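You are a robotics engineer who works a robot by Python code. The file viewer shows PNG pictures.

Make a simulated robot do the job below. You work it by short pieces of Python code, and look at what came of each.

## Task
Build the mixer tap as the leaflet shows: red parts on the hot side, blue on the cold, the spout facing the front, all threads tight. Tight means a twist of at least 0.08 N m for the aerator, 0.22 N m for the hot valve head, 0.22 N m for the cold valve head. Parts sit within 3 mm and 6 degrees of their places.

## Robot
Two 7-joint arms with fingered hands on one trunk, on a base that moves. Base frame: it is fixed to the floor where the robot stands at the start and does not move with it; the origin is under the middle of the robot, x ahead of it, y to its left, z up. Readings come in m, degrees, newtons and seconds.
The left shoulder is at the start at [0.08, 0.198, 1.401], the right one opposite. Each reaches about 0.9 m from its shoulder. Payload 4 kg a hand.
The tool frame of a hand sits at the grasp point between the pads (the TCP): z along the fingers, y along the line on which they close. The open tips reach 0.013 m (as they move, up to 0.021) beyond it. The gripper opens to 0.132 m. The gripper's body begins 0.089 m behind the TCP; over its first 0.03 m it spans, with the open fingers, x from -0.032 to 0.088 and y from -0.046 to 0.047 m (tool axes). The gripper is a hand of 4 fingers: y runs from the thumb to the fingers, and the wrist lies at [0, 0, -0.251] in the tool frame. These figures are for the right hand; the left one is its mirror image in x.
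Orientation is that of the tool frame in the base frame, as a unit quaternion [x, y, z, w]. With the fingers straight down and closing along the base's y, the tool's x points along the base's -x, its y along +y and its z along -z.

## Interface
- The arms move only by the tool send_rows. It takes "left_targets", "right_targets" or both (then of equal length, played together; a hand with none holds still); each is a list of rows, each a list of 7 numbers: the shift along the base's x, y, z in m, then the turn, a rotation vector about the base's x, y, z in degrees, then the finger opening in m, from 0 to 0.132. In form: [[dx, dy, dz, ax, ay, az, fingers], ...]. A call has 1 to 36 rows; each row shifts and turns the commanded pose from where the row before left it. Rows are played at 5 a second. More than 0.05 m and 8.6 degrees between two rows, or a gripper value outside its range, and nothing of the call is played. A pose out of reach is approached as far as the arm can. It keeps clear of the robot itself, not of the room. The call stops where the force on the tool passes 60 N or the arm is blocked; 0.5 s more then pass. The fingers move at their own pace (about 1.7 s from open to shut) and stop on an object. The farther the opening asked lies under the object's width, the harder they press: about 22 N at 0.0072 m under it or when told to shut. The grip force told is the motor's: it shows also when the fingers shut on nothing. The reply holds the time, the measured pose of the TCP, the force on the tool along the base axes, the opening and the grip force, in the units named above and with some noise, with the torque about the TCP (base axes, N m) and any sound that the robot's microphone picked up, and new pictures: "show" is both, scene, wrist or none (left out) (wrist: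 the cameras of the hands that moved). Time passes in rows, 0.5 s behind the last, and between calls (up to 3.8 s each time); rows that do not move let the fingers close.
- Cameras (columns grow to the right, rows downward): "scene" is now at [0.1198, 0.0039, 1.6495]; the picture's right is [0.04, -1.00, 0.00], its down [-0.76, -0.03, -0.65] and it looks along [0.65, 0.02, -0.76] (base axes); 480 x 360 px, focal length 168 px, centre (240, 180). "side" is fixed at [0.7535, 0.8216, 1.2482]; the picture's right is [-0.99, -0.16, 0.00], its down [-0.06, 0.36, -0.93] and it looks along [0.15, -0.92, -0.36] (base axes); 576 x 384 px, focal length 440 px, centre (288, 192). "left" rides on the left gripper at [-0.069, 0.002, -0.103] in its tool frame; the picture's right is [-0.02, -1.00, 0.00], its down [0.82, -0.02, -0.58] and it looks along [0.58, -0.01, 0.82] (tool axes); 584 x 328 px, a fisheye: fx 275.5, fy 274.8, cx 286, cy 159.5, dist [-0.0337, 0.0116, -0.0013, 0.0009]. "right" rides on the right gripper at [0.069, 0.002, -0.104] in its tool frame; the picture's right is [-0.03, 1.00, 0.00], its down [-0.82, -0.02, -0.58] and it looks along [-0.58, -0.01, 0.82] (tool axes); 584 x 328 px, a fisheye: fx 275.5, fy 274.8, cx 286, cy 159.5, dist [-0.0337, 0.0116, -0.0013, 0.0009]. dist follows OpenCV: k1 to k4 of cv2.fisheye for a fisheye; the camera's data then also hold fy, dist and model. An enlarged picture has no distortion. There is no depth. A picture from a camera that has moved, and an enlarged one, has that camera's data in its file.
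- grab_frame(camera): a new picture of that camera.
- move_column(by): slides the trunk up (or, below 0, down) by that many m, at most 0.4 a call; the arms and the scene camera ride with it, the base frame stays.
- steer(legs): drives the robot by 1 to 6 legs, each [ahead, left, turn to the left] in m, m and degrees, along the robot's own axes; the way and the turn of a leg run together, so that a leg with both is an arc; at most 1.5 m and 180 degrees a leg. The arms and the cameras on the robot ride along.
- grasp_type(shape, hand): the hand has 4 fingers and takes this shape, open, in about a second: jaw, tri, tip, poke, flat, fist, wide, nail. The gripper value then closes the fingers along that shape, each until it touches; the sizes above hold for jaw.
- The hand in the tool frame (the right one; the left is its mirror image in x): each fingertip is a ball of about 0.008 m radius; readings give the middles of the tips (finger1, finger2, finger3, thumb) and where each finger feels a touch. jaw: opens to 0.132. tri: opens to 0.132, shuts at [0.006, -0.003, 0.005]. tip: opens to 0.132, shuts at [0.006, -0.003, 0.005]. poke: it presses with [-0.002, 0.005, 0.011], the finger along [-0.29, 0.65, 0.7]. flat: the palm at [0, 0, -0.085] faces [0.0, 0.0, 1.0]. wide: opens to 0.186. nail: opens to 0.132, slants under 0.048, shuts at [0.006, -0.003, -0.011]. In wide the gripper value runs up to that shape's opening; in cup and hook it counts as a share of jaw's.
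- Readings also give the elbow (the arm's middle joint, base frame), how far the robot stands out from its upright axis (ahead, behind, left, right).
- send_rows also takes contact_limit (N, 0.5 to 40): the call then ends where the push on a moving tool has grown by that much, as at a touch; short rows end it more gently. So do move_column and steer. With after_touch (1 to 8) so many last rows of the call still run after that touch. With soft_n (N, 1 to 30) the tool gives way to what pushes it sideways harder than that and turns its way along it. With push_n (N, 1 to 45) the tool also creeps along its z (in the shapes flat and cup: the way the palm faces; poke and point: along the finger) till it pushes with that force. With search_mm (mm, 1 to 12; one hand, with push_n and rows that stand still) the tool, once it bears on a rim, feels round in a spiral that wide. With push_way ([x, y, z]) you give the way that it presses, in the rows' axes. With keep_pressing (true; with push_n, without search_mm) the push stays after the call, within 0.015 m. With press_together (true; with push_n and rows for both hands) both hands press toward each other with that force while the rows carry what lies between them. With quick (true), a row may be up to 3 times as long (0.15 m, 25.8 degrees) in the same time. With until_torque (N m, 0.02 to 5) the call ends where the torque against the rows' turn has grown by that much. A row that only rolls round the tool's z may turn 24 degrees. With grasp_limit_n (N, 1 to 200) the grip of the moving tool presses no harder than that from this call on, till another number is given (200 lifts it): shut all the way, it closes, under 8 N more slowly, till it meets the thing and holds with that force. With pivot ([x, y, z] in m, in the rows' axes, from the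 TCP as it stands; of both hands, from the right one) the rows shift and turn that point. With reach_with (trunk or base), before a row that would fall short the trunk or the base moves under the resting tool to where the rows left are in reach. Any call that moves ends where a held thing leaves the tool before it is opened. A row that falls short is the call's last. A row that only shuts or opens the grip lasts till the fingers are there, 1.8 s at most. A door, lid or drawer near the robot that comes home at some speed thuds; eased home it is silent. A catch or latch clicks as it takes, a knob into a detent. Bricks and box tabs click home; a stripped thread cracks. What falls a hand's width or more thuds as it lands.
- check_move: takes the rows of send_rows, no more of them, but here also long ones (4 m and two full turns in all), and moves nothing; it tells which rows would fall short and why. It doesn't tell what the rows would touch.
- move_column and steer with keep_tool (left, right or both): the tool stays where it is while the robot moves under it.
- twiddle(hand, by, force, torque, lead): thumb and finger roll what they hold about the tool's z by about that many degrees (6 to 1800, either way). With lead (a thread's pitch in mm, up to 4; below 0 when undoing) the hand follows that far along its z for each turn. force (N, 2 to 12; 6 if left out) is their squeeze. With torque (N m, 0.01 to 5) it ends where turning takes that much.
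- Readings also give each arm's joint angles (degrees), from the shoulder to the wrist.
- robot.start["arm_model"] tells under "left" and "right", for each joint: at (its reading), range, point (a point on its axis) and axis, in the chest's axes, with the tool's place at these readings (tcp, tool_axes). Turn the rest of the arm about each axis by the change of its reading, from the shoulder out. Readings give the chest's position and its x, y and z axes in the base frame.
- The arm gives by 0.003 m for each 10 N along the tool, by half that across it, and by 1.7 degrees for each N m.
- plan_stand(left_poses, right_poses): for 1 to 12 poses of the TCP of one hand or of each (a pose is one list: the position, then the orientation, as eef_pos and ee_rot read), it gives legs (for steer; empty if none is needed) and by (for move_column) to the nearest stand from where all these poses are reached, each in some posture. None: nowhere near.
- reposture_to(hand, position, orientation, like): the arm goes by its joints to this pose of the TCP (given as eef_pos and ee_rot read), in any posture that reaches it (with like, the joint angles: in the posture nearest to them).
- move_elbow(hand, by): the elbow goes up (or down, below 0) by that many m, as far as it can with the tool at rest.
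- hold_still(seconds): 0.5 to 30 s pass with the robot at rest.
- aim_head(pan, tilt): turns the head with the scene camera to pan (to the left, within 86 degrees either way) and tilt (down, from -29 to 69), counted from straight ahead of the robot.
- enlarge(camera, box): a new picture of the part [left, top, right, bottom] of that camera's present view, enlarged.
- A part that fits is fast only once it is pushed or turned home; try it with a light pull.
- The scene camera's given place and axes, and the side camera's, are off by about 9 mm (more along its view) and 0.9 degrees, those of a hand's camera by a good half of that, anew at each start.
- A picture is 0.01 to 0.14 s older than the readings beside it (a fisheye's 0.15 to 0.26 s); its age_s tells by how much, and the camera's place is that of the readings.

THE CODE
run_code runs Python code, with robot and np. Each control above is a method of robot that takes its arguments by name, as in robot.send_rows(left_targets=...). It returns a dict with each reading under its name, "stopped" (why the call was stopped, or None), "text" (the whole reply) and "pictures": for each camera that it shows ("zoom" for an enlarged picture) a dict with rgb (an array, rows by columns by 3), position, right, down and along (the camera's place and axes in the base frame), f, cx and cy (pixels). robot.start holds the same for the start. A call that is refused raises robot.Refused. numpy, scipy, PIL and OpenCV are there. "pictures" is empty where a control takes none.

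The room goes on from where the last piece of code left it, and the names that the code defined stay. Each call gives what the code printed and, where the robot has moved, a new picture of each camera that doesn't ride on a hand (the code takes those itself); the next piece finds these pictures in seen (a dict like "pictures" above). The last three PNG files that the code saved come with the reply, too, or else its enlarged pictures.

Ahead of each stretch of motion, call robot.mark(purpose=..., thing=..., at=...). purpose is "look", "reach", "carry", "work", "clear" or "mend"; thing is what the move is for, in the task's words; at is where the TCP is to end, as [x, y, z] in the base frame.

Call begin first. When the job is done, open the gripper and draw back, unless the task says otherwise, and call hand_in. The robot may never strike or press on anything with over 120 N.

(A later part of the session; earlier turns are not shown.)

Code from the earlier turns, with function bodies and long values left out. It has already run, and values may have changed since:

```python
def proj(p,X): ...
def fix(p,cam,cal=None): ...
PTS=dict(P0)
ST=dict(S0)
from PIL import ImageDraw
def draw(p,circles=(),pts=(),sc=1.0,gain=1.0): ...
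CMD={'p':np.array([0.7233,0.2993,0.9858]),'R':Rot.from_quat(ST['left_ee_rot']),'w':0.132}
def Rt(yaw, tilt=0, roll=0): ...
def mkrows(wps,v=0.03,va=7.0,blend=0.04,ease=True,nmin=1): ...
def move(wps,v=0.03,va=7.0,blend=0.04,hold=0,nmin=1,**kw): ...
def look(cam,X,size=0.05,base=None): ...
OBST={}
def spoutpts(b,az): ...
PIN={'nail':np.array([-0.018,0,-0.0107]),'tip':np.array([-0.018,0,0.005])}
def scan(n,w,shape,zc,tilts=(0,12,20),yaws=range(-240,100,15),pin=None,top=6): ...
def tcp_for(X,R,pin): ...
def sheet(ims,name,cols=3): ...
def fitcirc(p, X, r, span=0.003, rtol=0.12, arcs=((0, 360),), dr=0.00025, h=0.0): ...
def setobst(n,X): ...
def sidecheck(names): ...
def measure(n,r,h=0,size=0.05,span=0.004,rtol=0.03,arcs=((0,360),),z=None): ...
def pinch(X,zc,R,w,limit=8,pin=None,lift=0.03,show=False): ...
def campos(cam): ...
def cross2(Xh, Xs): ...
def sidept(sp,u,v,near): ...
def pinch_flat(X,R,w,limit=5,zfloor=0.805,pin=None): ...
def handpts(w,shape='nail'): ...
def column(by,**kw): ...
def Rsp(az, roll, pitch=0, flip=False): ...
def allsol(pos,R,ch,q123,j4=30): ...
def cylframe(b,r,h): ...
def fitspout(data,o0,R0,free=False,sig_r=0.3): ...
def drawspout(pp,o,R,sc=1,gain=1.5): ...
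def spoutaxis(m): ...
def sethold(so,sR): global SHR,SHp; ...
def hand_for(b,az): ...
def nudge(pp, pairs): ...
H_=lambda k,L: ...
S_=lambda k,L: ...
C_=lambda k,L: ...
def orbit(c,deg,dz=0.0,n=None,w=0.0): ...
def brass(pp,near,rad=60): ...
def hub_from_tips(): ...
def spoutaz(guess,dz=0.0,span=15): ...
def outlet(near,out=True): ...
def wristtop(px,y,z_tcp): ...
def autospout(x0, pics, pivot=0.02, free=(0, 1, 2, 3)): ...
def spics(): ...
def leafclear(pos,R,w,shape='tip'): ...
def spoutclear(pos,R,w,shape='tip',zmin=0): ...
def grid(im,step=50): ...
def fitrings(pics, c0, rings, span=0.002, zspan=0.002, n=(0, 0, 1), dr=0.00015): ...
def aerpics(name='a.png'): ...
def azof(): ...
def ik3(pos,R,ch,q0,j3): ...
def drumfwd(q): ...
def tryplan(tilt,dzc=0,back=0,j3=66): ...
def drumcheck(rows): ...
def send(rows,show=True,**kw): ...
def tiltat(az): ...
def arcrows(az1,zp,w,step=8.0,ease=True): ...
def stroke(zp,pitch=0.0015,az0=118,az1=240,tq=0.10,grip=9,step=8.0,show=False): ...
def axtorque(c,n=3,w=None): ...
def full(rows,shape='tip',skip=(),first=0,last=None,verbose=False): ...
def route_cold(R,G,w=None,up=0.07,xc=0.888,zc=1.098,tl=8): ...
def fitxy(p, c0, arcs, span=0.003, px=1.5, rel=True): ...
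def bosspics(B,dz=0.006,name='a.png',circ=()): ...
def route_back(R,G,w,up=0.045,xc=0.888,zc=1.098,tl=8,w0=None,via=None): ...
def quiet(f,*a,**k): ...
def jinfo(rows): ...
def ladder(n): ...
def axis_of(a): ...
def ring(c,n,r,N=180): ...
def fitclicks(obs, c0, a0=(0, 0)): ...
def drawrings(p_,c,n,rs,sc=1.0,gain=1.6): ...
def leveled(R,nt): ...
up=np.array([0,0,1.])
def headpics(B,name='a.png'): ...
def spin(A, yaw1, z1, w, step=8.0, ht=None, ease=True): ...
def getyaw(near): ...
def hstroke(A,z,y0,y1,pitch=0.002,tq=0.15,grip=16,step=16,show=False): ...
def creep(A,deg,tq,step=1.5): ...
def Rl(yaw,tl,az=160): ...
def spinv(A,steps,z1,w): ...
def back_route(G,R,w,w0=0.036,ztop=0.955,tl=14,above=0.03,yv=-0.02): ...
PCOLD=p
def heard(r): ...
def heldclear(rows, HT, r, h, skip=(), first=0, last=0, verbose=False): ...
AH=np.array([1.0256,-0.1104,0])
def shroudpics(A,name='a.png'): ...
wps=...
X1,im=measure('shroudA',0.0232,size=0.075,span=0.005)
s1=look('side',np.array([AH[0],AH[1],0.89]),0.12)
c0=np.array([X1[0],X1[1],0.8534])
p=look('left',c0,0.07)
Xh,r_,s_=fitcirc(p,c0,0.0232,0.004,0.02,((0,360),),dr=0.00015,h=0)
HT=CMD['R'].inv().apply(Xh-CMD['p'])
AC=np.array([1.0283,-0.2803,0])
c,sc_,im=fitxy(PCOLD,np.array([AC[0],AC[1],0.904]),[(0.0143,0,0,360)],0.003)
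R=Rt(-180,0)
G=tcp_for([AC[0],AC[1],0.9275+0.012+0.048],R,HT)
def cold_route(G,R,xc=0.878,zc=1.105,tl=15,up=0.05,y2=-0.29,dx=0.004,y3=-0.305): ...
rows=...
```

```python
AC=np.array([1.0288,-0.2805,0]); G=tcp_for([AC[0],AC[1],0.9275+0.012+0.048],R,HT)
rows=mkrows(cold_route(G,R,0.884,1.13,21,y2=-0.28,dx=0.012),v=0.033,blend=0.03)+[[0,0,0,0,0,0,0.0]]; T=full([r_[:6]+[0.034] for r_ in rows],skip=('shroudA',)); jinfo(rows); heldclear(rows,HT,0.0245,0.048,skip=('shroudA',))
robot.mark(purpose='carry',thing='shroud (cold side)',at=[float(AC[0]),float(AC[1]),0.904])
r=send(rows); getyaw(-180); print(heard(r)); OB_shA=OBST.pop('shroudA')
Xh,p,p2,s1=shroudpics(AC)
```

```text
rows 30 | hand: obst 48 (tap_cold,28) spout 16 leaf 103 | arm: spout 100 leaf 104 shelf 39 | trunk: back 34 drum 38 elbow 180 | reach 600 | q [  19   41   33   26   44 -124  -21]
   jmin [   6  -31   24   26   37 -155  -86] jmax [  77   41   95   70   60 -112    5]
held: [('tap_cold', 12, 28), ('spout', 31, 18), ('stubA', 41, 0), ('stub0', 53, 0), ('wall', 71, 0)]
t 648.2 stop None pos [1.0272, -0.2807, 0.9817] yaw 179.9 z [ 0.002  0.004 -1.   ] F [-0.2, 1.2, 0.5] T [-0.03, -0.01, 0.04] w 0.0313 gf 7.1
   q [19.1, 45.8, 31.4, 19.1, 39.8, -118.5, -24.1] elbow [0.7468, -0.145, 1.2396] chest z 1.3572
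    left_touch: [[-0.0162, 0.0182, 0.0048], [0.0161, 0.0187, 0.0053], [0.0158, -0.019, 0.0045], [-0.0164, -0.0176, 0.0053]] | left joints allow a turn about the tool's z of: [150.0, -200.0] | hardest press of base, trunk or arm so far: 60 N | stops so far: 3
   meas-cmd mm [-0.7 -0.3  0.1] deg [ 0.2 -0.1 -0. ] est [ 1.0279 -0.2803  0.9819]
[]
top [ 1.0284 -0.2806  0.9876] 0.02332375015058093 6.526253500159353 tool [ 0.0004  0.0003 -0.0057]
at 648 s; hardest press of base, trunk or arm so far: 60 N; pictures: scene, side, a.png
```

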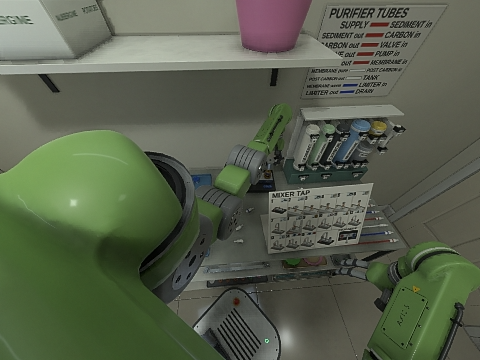

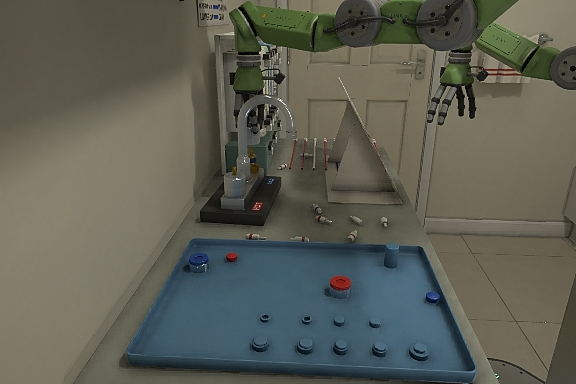

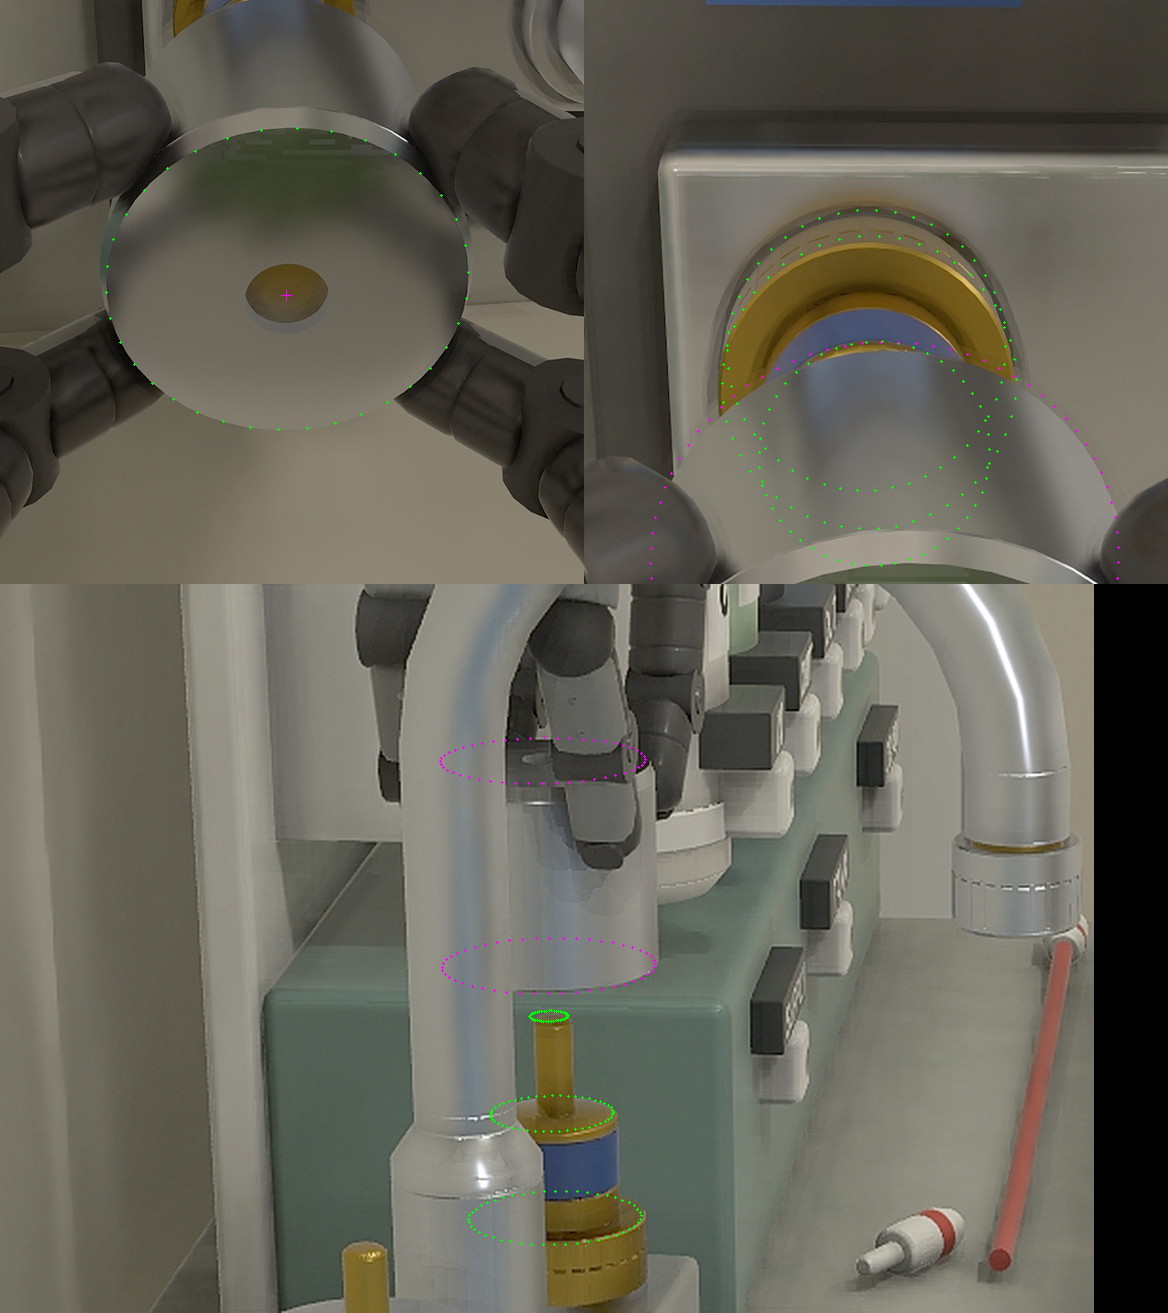

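```python
A=np.array([1.0285,-0.2806]); HT=CMD['R'].inv().apply(Xh-CMD['p'])
G=tcp_for([A[0],A[1],0.9365],R,HT)
r=move([(np.array([G[0],G[1],0.965]),R,0.0),(G,R)],v=0.012,blend=0.008,show=False); print(CMD['p'],ST['left_eef_pos'],ST['left_force'])
G=tcp_for([A[0],A[1],0.8617+0.048-0.004],R,HT)
r=move([(G,R,0.0)],v=0.003,contact_limit=3); print(heard(r))
Xh,p,p2,s1=shroudpics(AC)
```

```text
[ 1.0279 -0.2804  0.9312] [1.0273, -0.2807, 0.9319] [0.2, -0.1, -0.7]
t 653.6 stop stopped in row 12 (left hand): the force on the tool changed by as much as was asked; the commanded pose now lies on the row's line, as far along as the tool got pos [1.028, -0.2804, 0.9038] yaw 179.9 z [-0.    -0.002 -1.   ] F [0.3, -0.6, 0.0] T [-0.02, 0.02, -0.02] w 0.0318 gf 8.4
   q [19.3, 50.2, 16.0, 19.5, 32.5, -103.2, -32.1] elbow [0.7545, -0.145, 1.2131] chest z 1.3571
    left_touch: [[-0.0162, 0.0185, 0.0051], [0.016, 0.0195, 0.0054], [0.0157, -0.0177, 0.004], [-0.0164, -0.0167, 0.005]] | left joints allow a turn about the tool's z of: [140.0, -200.0] | hardest press of base, trunk or arm so far: 60 N | stops so far: 3 | stopped in row 12 (left hand): the force on the tool changed by as much as was asked; the commanded pose now lies on the row's line, as far along as the tool got
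   meas-cmd mm [ 0.1 -0.5  4. ] deg [-0.2 -0.  -0. ] est [ 1.0281 -0.2808  0.904 ]
[]
top [ 1.0287 -0.2811  0.9097] 0.023328723803262855 7.4641625919679875 tool [ 0.0005  0.0003 -0.0057]
at 654 s; hardest press of base, trunk or arm so far: 60 N; pictures: scene, side, a.png
```

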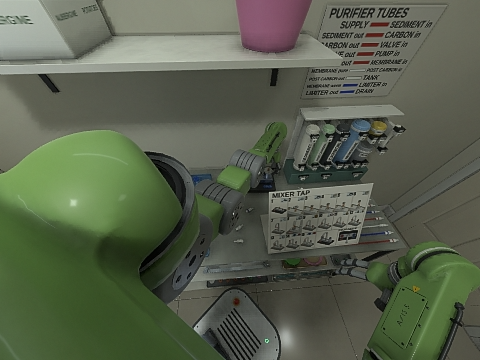

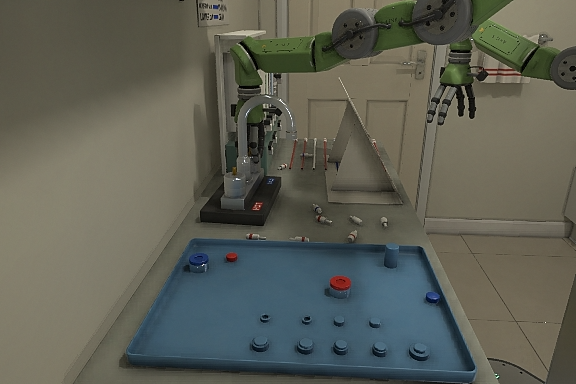

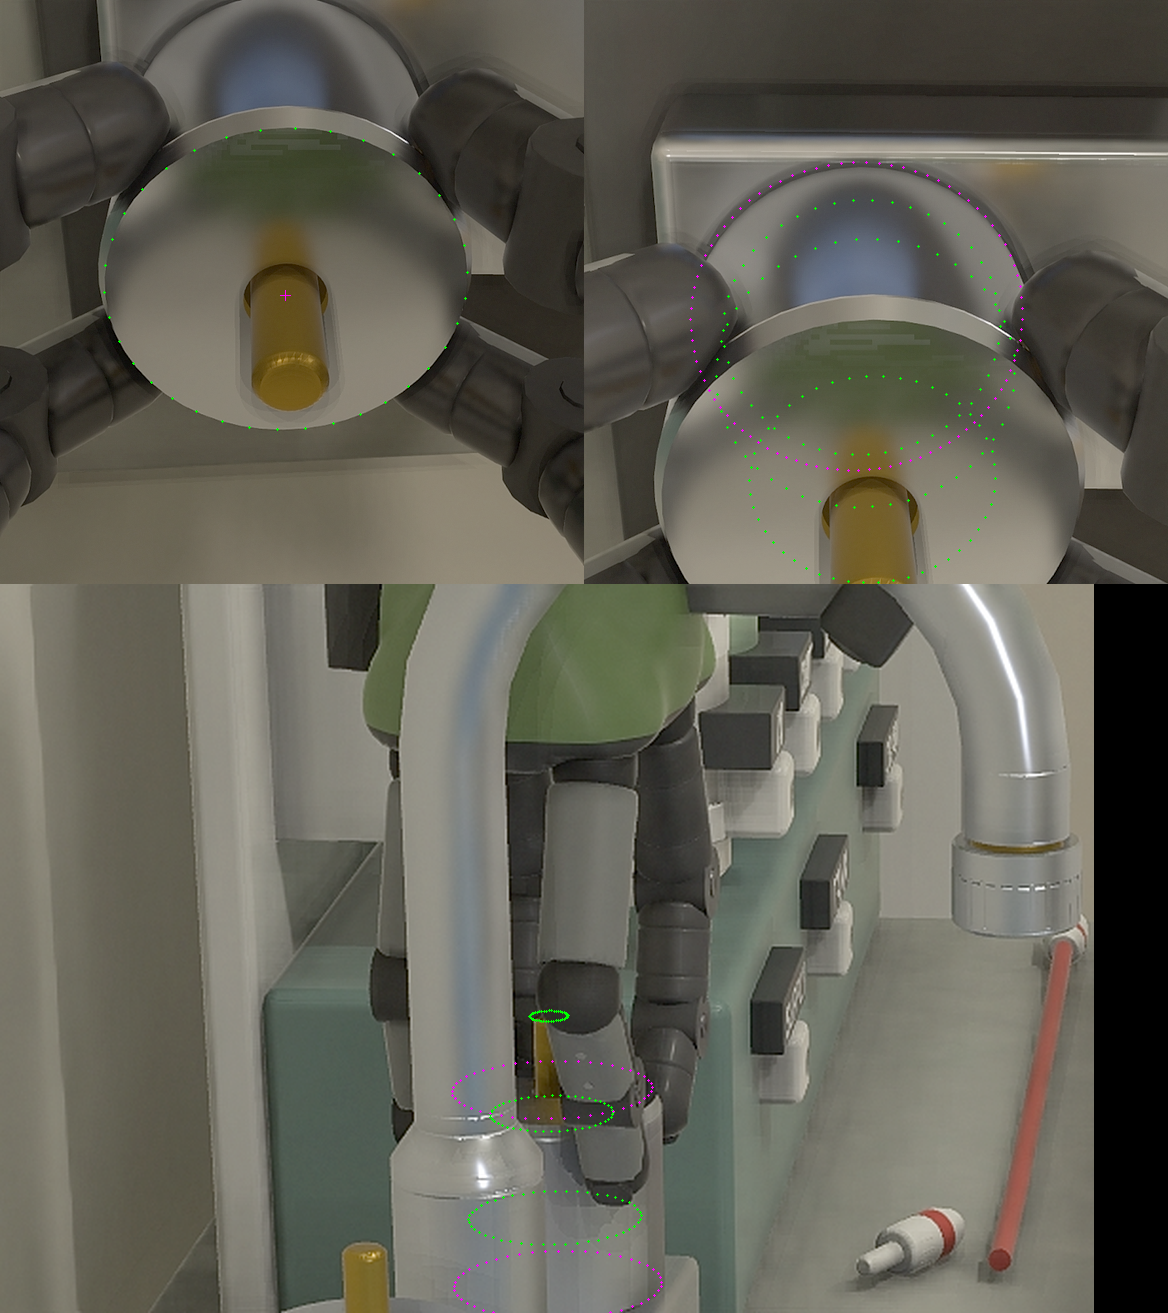

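```python
AC=np.array([1.0286,-0.2807,0])
OBST['tap_cold']=[(AC[0],AC[1],0.0245,0.9097),(AC[0],AC[1],0.0044,0.9275)]
robot.mark(purpose='clear',thing='shroud (cold side)',at=[float(AC[0]),float(AC[1]),0.955])
r=send([[0,0,0,0,0,0,0.047]],show=False); print(ST['left_force'],ST['left_gripper_width'],CMD['p'],ST['left_eef_pos'])
print(PTS['handleR'],PTS['handleB'])
scan('handleR',0.038,'tip',0.820,tilts=(0,),yaws=range(-240,-120,15),pin=PIN['four'])
scan('handleB',0.038,'tip',0.820,tilts=(0,),yaws=range(-240,-120,15),pin=PIN['four'])
def back_route(G,R,w,w0=0.036,ztop=0.955,tl=15,above=0.03,via=(0.895,-0.02,1.01)):
    p0=CMD['p']
    return [(np.array([p0[0]-0.001,p0[1],ztop]),CMD['R'],w0),(np.array([0.985,-0.30,1.035]),Rt(-178,10),w),(np.array([0.899,-0.275,1.099]),Rt(-178,tl),w),(np.array([0.89,-0.11,1.099]),Rt(-180,tl),w),(np.array(via),Rt(-182,8),w),(G+[0.004,-0.008,above+0.025],R,w),(G+[0,0,above],R,w)]
X=PTS['handleR']; R=Rt(-180,0); G=tcp_for([X[0],X[1],0.820],R,PIN['four'])
rows=mkrows(back_route(G,R,0.038,w0=0.047,above=0.03),v=0.036,blend=0.025)+[[0,0,0,0,0,0,0.038]]; T=full(rows,skip=('body',),verbose=True); jinfo(rows)
```

```text
[0.8, 0.7, 0.6] 0.048 [ 1.028  -0.2801  0.9033] [1.028, -0.279, 0.9023]
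[0.7664 0.1676 0.828 ] [1.0316 0.1308 0.8278]
handleR tilt 0 -240:39 -225:33 -210:31 -195:32 -180:36 -165:34 -150:31 -135:32
handleB tilt 0 -240:1 -225:1 -210:3 -195:7 -180:12 -165:10 -150:5 -135:2
0 [ 1.028 -0.28   0.917] [  3  14 164  53  87 187 226 234 379 627] [  19   48   20   20   34 -106  -31] tap_cold
1 [ 1.026 -0.281  0.947] [ 25  15 159  75  96 168 220 228 374 617] [  19   45   27   20   37 -113  -27] tap_cold
2 [ 1.015 -0.286  0.979] [ 42  19 143  98  93 135 200 207 352 589] [  18   35   41   24   40 -120  -21] tap_cold
3 [ 0.999 -0.294  1.009] [ 72  27 126 125  92 106 180 185 328 558] [  15   27   52   28   40 -125  -16] tap_cold
4 [ 0.979 -0.297  1.037] [104  32 112 151  97  80 160 165 305 526] [  13   19   61   32   41 -130  -11] tap_cold
5 [ 0.953 -0.291  1.059] [133  36 103 175 108  59 137 145 280 493] [  12   10   71   35   44 -136   -6] tap_cold
6 [ 0.926 -0.283  1.079] [164  39 102 201 124  50 113 124 255 458] [  10    2   81   38   46 -141   -2] tap_cold
7 [ 0.904 -0.269  1.095] [188  39 100 223 142  55  89 105 232 426] [   9   -7   88   42   48 -145    1] tap_cold
8 [ 0.897 -0.239  1.099] [195  27  97 230 155  57  70  89 218 403] [  12  -13   93   46   50 -147   -1] tap_cold
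9 [ 0.895 -0.204  1.099] [201  29  98 233 165  59  55  75 206 382] [  17  -19   95   51   53 -149   -3] tap_cold
10 [ 0.893 -0.169  1.099] [198  26 101 238 176  61  46  62 197 364] [  21  -24   95   57   57 -152   -5] tap_hot
11 [ 0.891 -0.134  1.099] [196  39 113 247 189  63  39  51 189 349] [  26  -27   95   62   60 -155   -8] tap_hot
12 [ 0.891 -0.102  1.089] [189  58 126 249 199  68  38  42 184 342] [  32  -29   94   66   62 -155  -13] tap_hot
13 [ 0.892 -0.077  1.066] [169  70 138 240 200  77  42  41 183 348] [  36  -29   89   67   63 -154  -18] tap_hot
14 [ 0.893 -0.052  1.041] [152  83 156 232 202  91  49  42 183 357] [  40  -28   85   69   63 -152  -23] tap_hot
15 [ 0.893 -0.027  1.017] [140 101 177 228 207 107  55  46 184 368] [  45  -26   80   69   63 -151  -29] tap_hot
16 [ 0.882 -0.002  0.997] [143 125 197 233 216 127  57  43 176 369] [  49  -27   76   72   63 -150  -33] tap_hot
17 [0.865 0.023 0.979] [147 151 217 245 228 148  58  38 162 364] [  53  -29   73   76   63 -149  -38] wall
18 [0.848 0.048 0.961] [128 176 240 259 240 169  62  35 150 363] [  57  -31   70   79   62 -148  -43] wall
19 [0.831 0.073 0.943] [112 204 264 275 253 191  67  36 140 364] [  62  -31   66   81   61 -147  -48] wall
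20 [0.813 0.098 0.925] [ 89 232 288 292 266 212  74  40 132 368] [  67  -31   62   83   60 -145  -54] handleR
21 [0.796 0.122 0.907] [ 66 262 312 309 272 234  81  45 127 376] [  72  -30   58   84   58 -144  -60] handleR
22 [0.779 0.147 0.888] [ 47 293 337 326 274 256  89  53 124 386] [  76  -29   54   85   56 -142  -66] handleR
23 [0.769 0.163 0.868] [ 29 315 354 335 275 278  95  60 122 399] [  80  -26   49   85   53 -138  -72] handleR
24 [0.766 0.168 0.855] [ 18 323 359 337 275 290  96  63 121 407] [  80  -25   46   85   51 -135  -75] handleR
25 [0.766 0.168 0.855] [ 18 323 359 337 275 290  96  63 121 407] [  80  -25   46   85   51 -135  -75] handleR
rows 26 | hand: obst 3 (tap_cold,0) spout 14 leaf 97 | arm: spout 53 leaf 87 shelf 50 | trunk: back 38 drum 35 elbow 121 | reach 627 | q [  80  -25   46   85   51 -135  -75]
   jmin [   9  -31   20   20   34 -155  -75] jmax [  80   48   95   85   63 -106    1]
at 655 s; hardest press of base, trunk or arm so far: 60 N; pictures: scene, side
```

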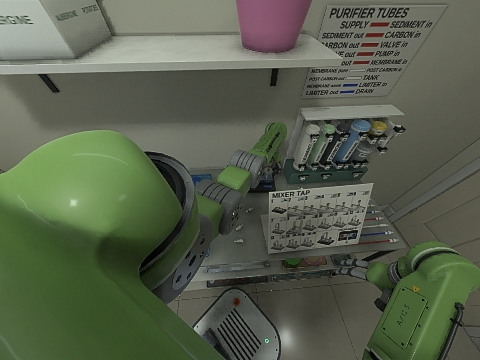

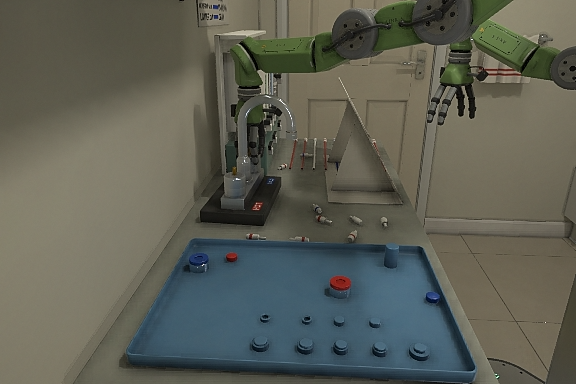

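```python
robot.mark(purpose='reach',thing='red handle',at=[float(x) for x in G])
r=send(rows); getyaw(-180); print(heard(r))
X1,im=measure('handleR',0.0176,size=0.06,span=0.005)
s1=look('side',np.array([1.027,-0.19,0.90]),0.14)
sheet([im,draw(s1,[],[],1.3,1.5)],'a.png',2)
```

```text
t 660.6 stop None pos [0.7645, 0.1688, 0.8561] yaw -180.0 z [ 0.     0.002 -1.   ] F [0.2, 0.3, -0.6] T [0.02, -0.01, 0.01] w 0.0379 gf 0.1
   q [78.9, -28.1, 55.3, 76.3, 47.0, -129.9, -76.9] elbow [0.5116, -0.0004, 1.0693] chest z 1.353
    left joints allow a turn about the tool's z of: [100.0, -260.0] | hardest press of base, trunk or arm so far: 60 N | stops so far: 3
   meas-cmd mm [-1.8  1.2  1. ] deg [ 0. -0.  0.] est [0.7649 0.1685 0.8558]
[]
handleR [0.7662 0.1664 0.828 ] [-0.2 -1.2  0. ] r 0.0179 s 6.4
at 661 s; hardest press of base, trunk or arm so far: 60 N; pictures: scene, side, a.png
```

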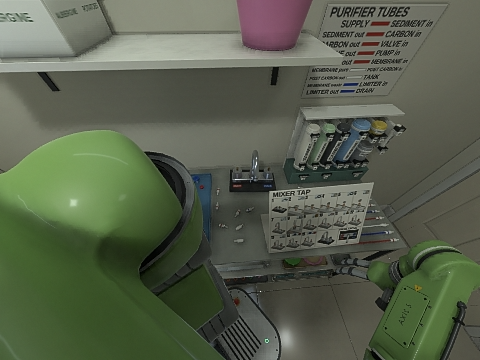

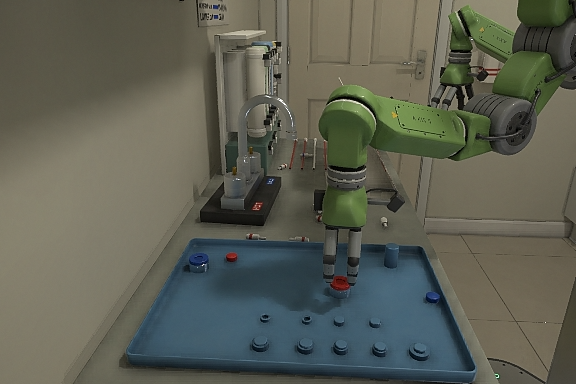

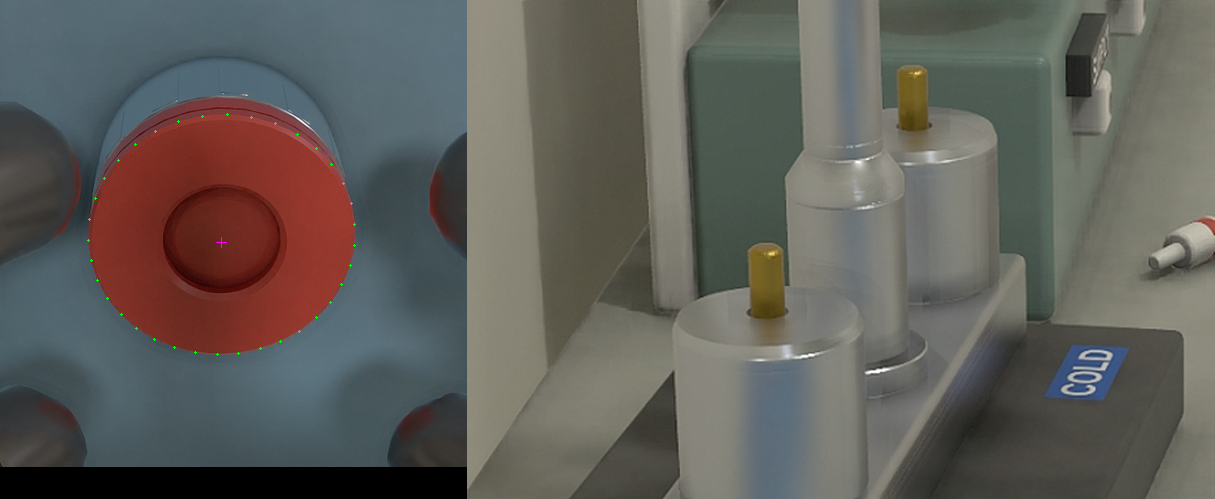

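```python
setobst('handleR',X1)
ok=pinch(X1,0.8195,R,0.038,limit=18,pin=PIN['four'])
c0=np.array([X1[0],X1[1],0.828])
p=look('left',c0,0.055); Xh,r_,s_=fitcirc(p,c0,0.0178,0.004,0.02,((0,360),),dr=0.00015,h=0); HT=CMD['R'].inv().apply(Xh-CMD['p']); print(Xh,r_,s_,HT)
sheet([draw(p,[(Xh,r_)],[Xh],1,1.5)],'a.png',2)
G=tcp_for([AH[0],AH[1],0.9275+0.02+0.023],R,HT); p0=CMD['p']
wps=[(p0+[0.003,-0.003,0.045],R,0.0),(np.array([0.97,-0.04,0.975]),R),(G+[-0.006,0.01,0.014],R),(G,R)]
rows=mkrows(wps,v=0.03,blend=0.025)+[[0,0,0,0,0,0,0.0]]; T=full([r_[:6]+[0.02] for r_ in rows],skip=('handleR',)); jinfo(rows); heldclear(rows,HT,0.018,0.023,skip=('handleR',))
```

```text
t 664.8 stop None pos [0.7673, 0.1657, 0.8234] yaw -180.0 z [ 0.     0.002 -1.   ] F [-0.2, 0.4, -0.1] T [-0.01, -0.01, 0.0] w 0.0129 gf 13.0
   q [78.1, -25.9, 49.9, 75.0, 42.6, -122.8, -80.6] elbow [0.5107, -0.0012, 1.0641] chest z 1.3529
    left_mean force: [-0.2, -0.05, -0.21] | left_touch: [[-0.0146, 0.0117, 0.0039], [0.0137, 0.0121, 0.0043], [0.0153, -0.0081, 0.0034], [-0.0152, -0.0074, 0.0033]] | left joints allow a turn about the tool's z of: [90.0, -260.0] | hardest press of base, trunk or arm so far: 60 N | stops so far: 3
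   meas-cmd mm [ 0.4 -0.6 -0.4] deg [ 0. -0.  0.] est [0.7669 0.1659 0.8239]
[[-0.0179, 0.0161, 0.0048], [0.0186, 0.0164, 0.0041], [0.0187, -0.0122, 0.0044], [-0.0179, -0.0122, 0.0042]]
[0.7668 0.1641 0.828 ] 0.017856053527468503 6.913984510157392 [-0.0001  0.0018 -0.0041]
rows 18 | hand: obst 31 (tap_hot,16) spout 24 leaf 201 | arm: spout 107 leaf 148 shelf 134 | trunk: back 75 drum 49 elbow 127 | reach 561 | q [  35   24   48   32   47 -130  -33]
   jmin [  35  -29   48   32   44 -142  -79] jmax [  78   24   69   76   55 -125  -31]
held: [('tap_hot', 20, 16), ('spout', 56, 16), ('stub5', 60, 0), ('stubW', 73, 0), ('stubB', 75, 0)]
at 665 s; hardest press of base, trunk or arm so far: 60 N; pictures: scene, side, a.png
```

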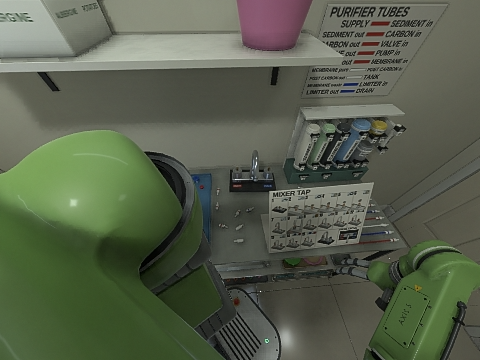

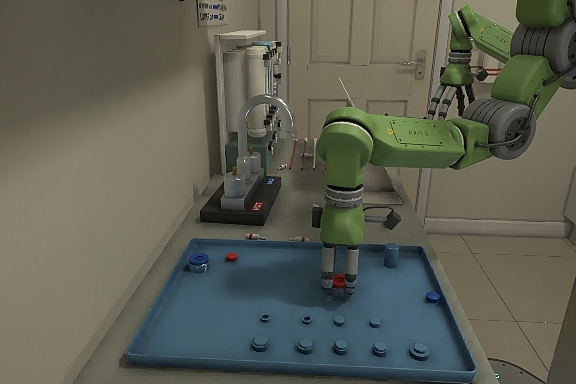

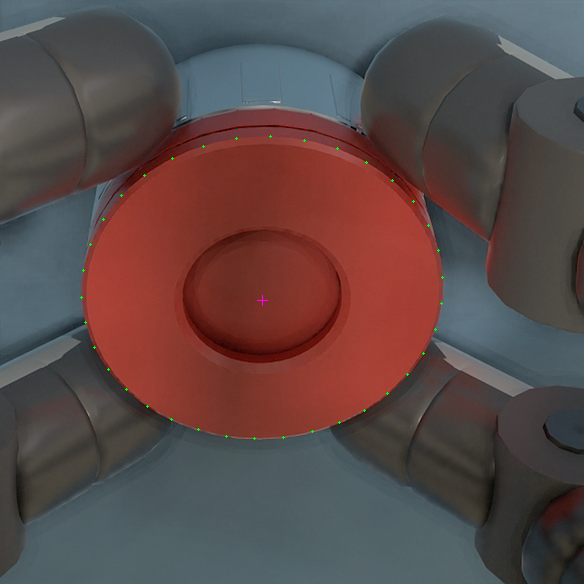

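```python
robot.mark(purpose='carry',thing='red handle (hot side)',at=[float(AH[0]),float(AH[1]),0.93])
r=send(rows); getyaw(-180); print(heard(r)); OB_hR=OBST.pop('handleR')
def handlepics(A,name='a.png'):
    c0=CMD['p']+CMD['R'].apply(HT); n=-CMD['R'].apply([0,0,1])
    p=look('left',c0,0.055); Xh,r_,s_=fitcirc(p,c0,0.0178,0.003,0.02,((0,360),),dr=0.00015,h=0); print('top',Xh,r_,s_,'tool',CMD['R'].inv().apply(Xh-CMD['p']))
    B=np.array([A[0],A[1],0.9097]); p2=look('left',B+[-0.004,0,0],0.065)
    s1=look('side',B+[0,0,0.028],0.10)
    im1=draw(p,[(Xh,r_)],[Xh],1,1.5)
    rs=[(0.0232,0),(0.0053,0),(0.0044,0.0168)]
    im2=drawrings(p2,B,up,rs)
    q=fix(p2,p2['cam']); D=ImageDraw.Draw(im2)
    for u,v in proj(q,ring(Xh-n*0.023,n,0.0178,90)): D.ellipse([u-1,v-1,u+1,v+1],fill=(255,0,255))
    im3=drawrings(s1,B,up,rs,1.9); q=fix(s1,s1['cam']); D=ImageDraw.Draw(im3)
    for hh,rr in((0,0.0178),(0.023,0.0178)):
        for u,v in proj(q,ring(Xh-n*hh,n,rr,48))*1.9: D.ellipse([u-1,v-1,u+1,v+1],fill=(255,0,255))
    sheet([im1,im2,im3],name,2); return Xh,p,p2,s1
Xh,p,p2,s1=handlepics(AH)
```

```text
t 668.9 stop None pos [1.0247, -0.1072, 0.9646] yaw -180.0 z [ 0.     0.002 -1.   ] F [0.5, -0.6, 0.0] T [-0.01, -0.05, -0.01] w 0.0128 gf 12.6
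   q [35.6, 23.8, 49.4, 28.5, 45.1, -127.0, -35.4] elbow [0.721, -0.0539, 1.1892] chest z 1.3594
    left_touch: [[-0.0144, 0.0111, 0.004], [0.015, 0.0112, 0.0036], [0.0143, -0.0081, 0.004], [-0.0148, -0.0089, 0.0034]] | left joints allow a turn about the tool's z of: [150.0, -210.0] | hardest press of base, trunk or arm so far: 60 N | stops so far: 3
   meas-cmd mm [-0.7  1.1 -1.9] deg [0.  0.  0.1] est [ 1.0252 -0.1078  0.965 ]
[]
top [ 1.0268 -0.1089  0.9691] 0.018273286902249546 6.084522848945945 tool [ 0.0016  0.001  -0.0041]
at 669 s; hardest press of base, trunk or arm so far: 60 N; pictures: scene, side, a.png
```

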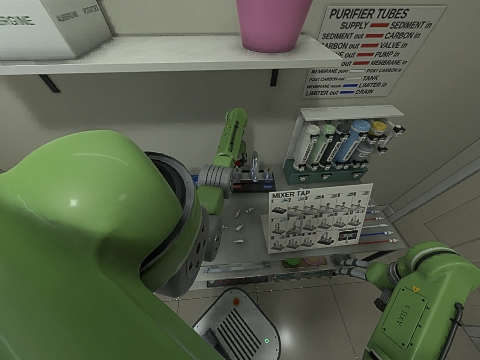

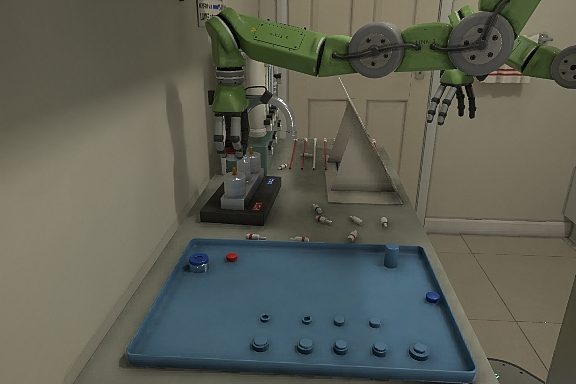

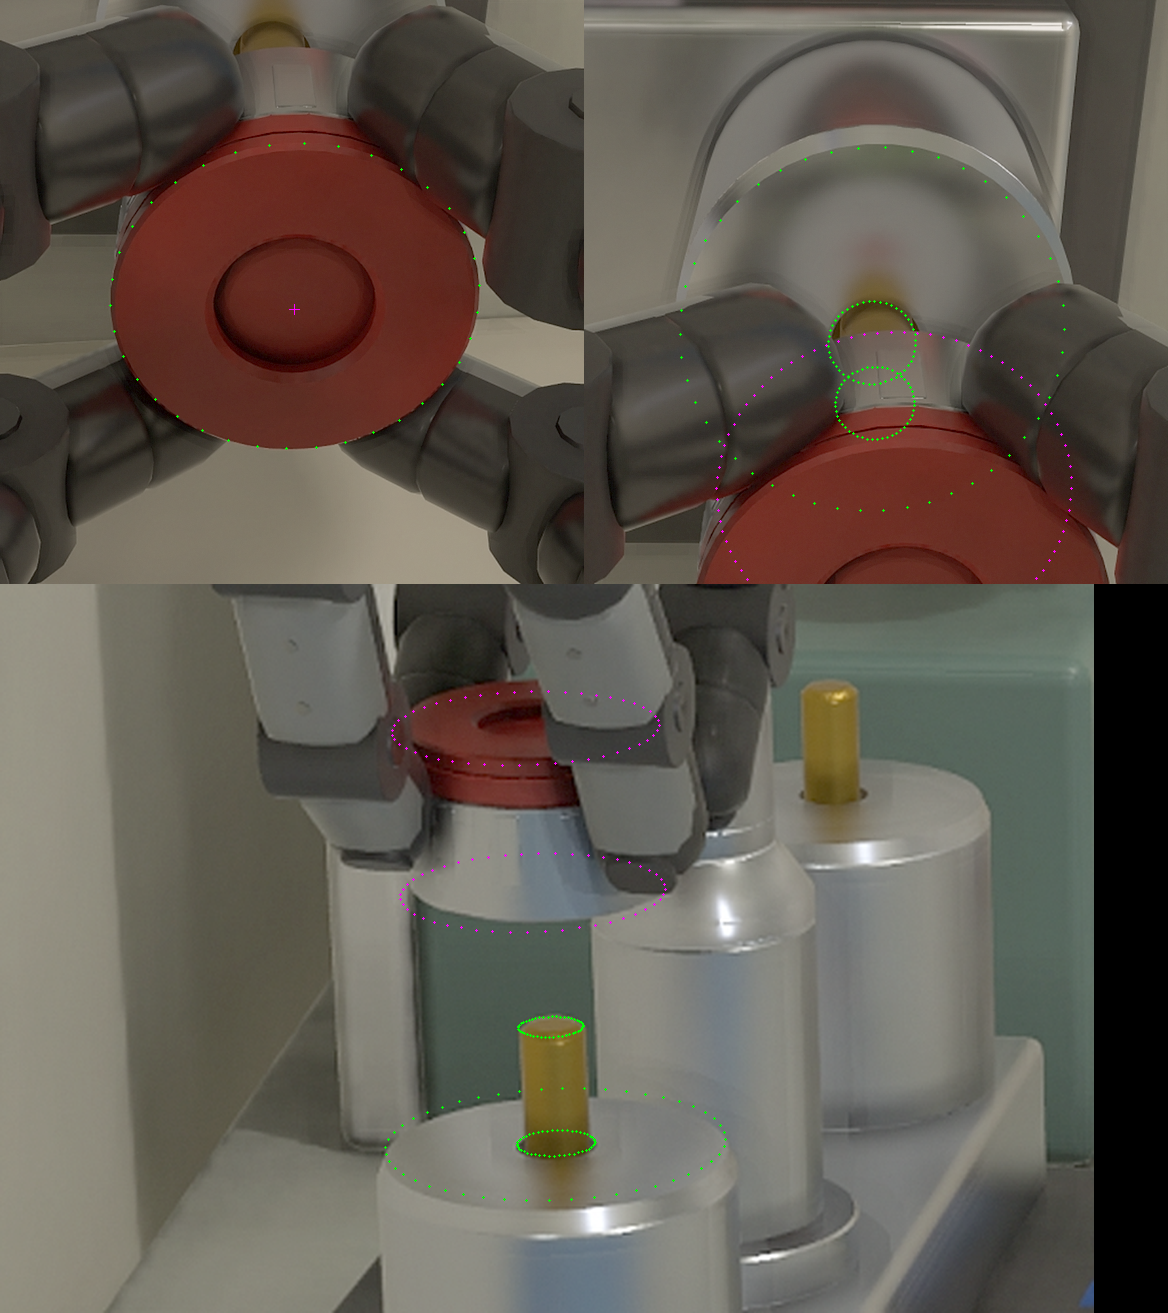

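```python
def topfit(p,c0,r,span=0.003):
    X,r_,s_=fitcirc(p,c0,r,span,0.035,((0,360),),dr=0.00015,h=0); o=fix(p,p['cam'])['position']; return o+(X-o)*r/r_,s_
Xt,s_=topfit(p,Xh,0.01785); HT=CMD['R'].inv().apply(Xt-CMD['p']); print(Xt,HT)
A=np.array([1.0256,-0.1101])
G=tcp_for([A[0],A[1],0.9275+0.002+0.023],R,HT)
r=move([(np.array([G[0],G[1],G[2]+0.008]),R,0.0),(G,R)],v=0.006,blend=0.004,hold=1)
Xh,p,p2,s1=handlepics(A); print(topfit(p,Xh,0.01785))
```

```text
[ 1.0251 -0.109   0.9715] [-0.      0.0012 -0.0065]
t 671.3 stop None pos [1.0269, -0.1106, 0.9481] yaw -180.0 z [ 0.     0.002 -1.   ] F [-0.3, -0.1, 0.4] T [0.02, -0.01, -0.03] w 0.0128 gf 12.1
   q [35.4, 24.3, 46.5, 28.9, 43.1, -123.8, -37.3] elbow [0.7228, -0.0579, 1.1852] chest z 1.3594
    left_touch: [[-0.0147, 0.0106, 0.0047], [0.0153, 0.0106, 0.0042], [0.0156, -0.0084, 0.0038], [-0.0147, -0.0085, 0.0053]] | left joints allow a turn about the tool's z of: [140.0, -210.0] | hardest press of base, trunk or arm so far: 60 N | stops so far: 3
   meas-cmd mm [ 1.3 -1.3  1.8] deg [ 0.1 -0.   0.1] est [ 1.0262 -0.1095  0.9468]
top [ 1.0262 -0.1106  0.9533] 0.017834291216875825 5.508619301345088 tool [-0.0001  0.0012 -0.0065]
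(array([ 1.0262, -0.1106,  0.9532]), np.float64(5.5085078699392795))
at 671 s; hardest press of base, trunk or arm so far: 60 N; pictures: scene, side, a.png
```

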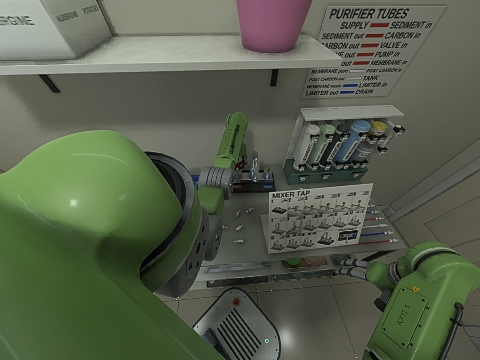

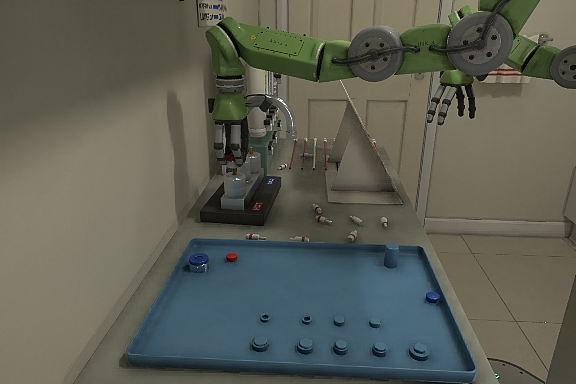

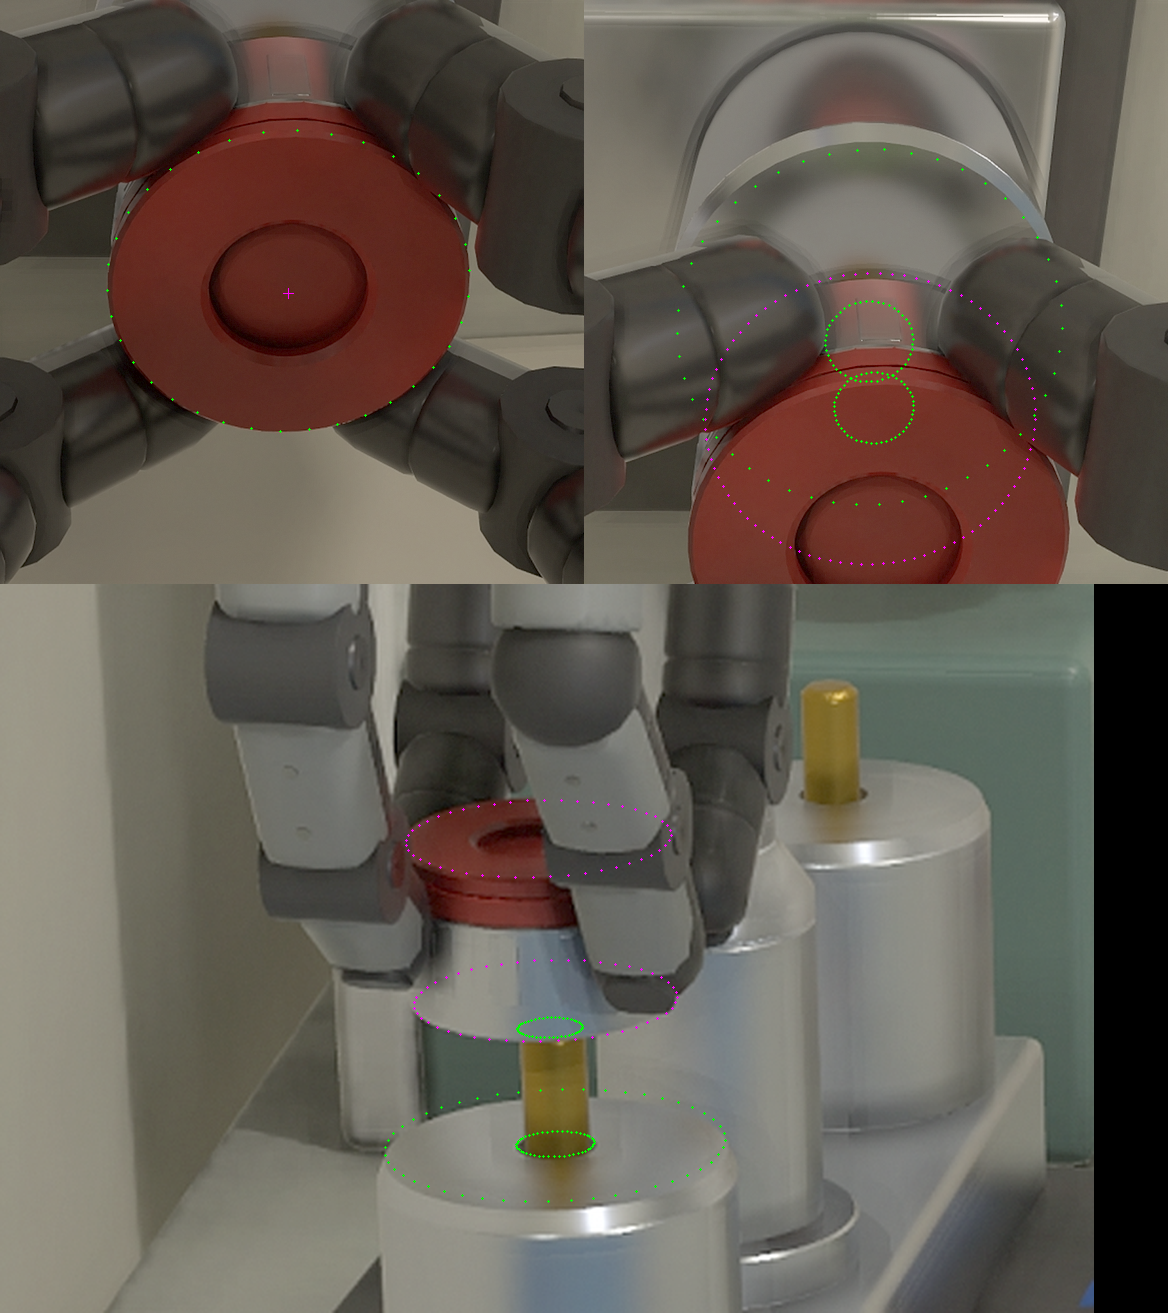

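```python
rows=[[-0.0009,0.0005,-0.0005,0,0,0,0.0],[0,0,-0.001,0,0,0,0.0]]+[[0,0,-0.002,0,0,0,0.0]]*10
r=send(rows,contact_limit=3); print(heard(r))
Xh,p,p2,s1=handlepics(A); print(topfit(p,Xh,0.01785))
```

```text
t 673.0 stop stopped in row 6 (left hand): the force on the tool changed by as much as was asked; the commanded pose now lies on the row's line, as far along as the tool got pos [1.0258, -0.1098, 0.9418] yaw -180.0 z [-0.002  0.002 -1.   ] F [-0.5, 0.4, -0.9] T [0.01, -0.01, 0.0] w 0.0128 gf 13.1
   q [35.5, 24.1, 45.9, 29.1, 42.6, -122.9, -37.9] elbow [0.7207, -0.0553, 1.183] chest z 1.3593
    left_touch: [[-0.0155, 0.0114, 0.0035], [0.0152, 0.0113, 0.004], [0.0153, -0.0084, 0.0041], [-0.0153, -0.0086, 0.005]] | left joints allow a turn about the tool's z of: [140.0, -210.0] | hardest press of base, trunk or arm so far: 60 N | stops so far: 3 | stopped in row 6 (left hand): the force on the tool changed by as much as was asked; the commanded pose now lies on the row's line, as far along as the tool got
   meas-cmd mm [ 0.8 -0.3 16.2] deg [0.  0.1 0. ] est [ 1.0262 -0.1093  0.9415]
[]
top [ 1.0261 -0.1105  0.948 ] 0.017834699891553 5.665191835335319 tool [-0.0001  0.0012 -0.0065]
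(array([ 1.0261, -0.1105,  0.9479]), np.float64(5.665217176608435))
at 673 s; hardest press of base, trunk or arm so far: 60 N; pictures: scene, side, a.png
```

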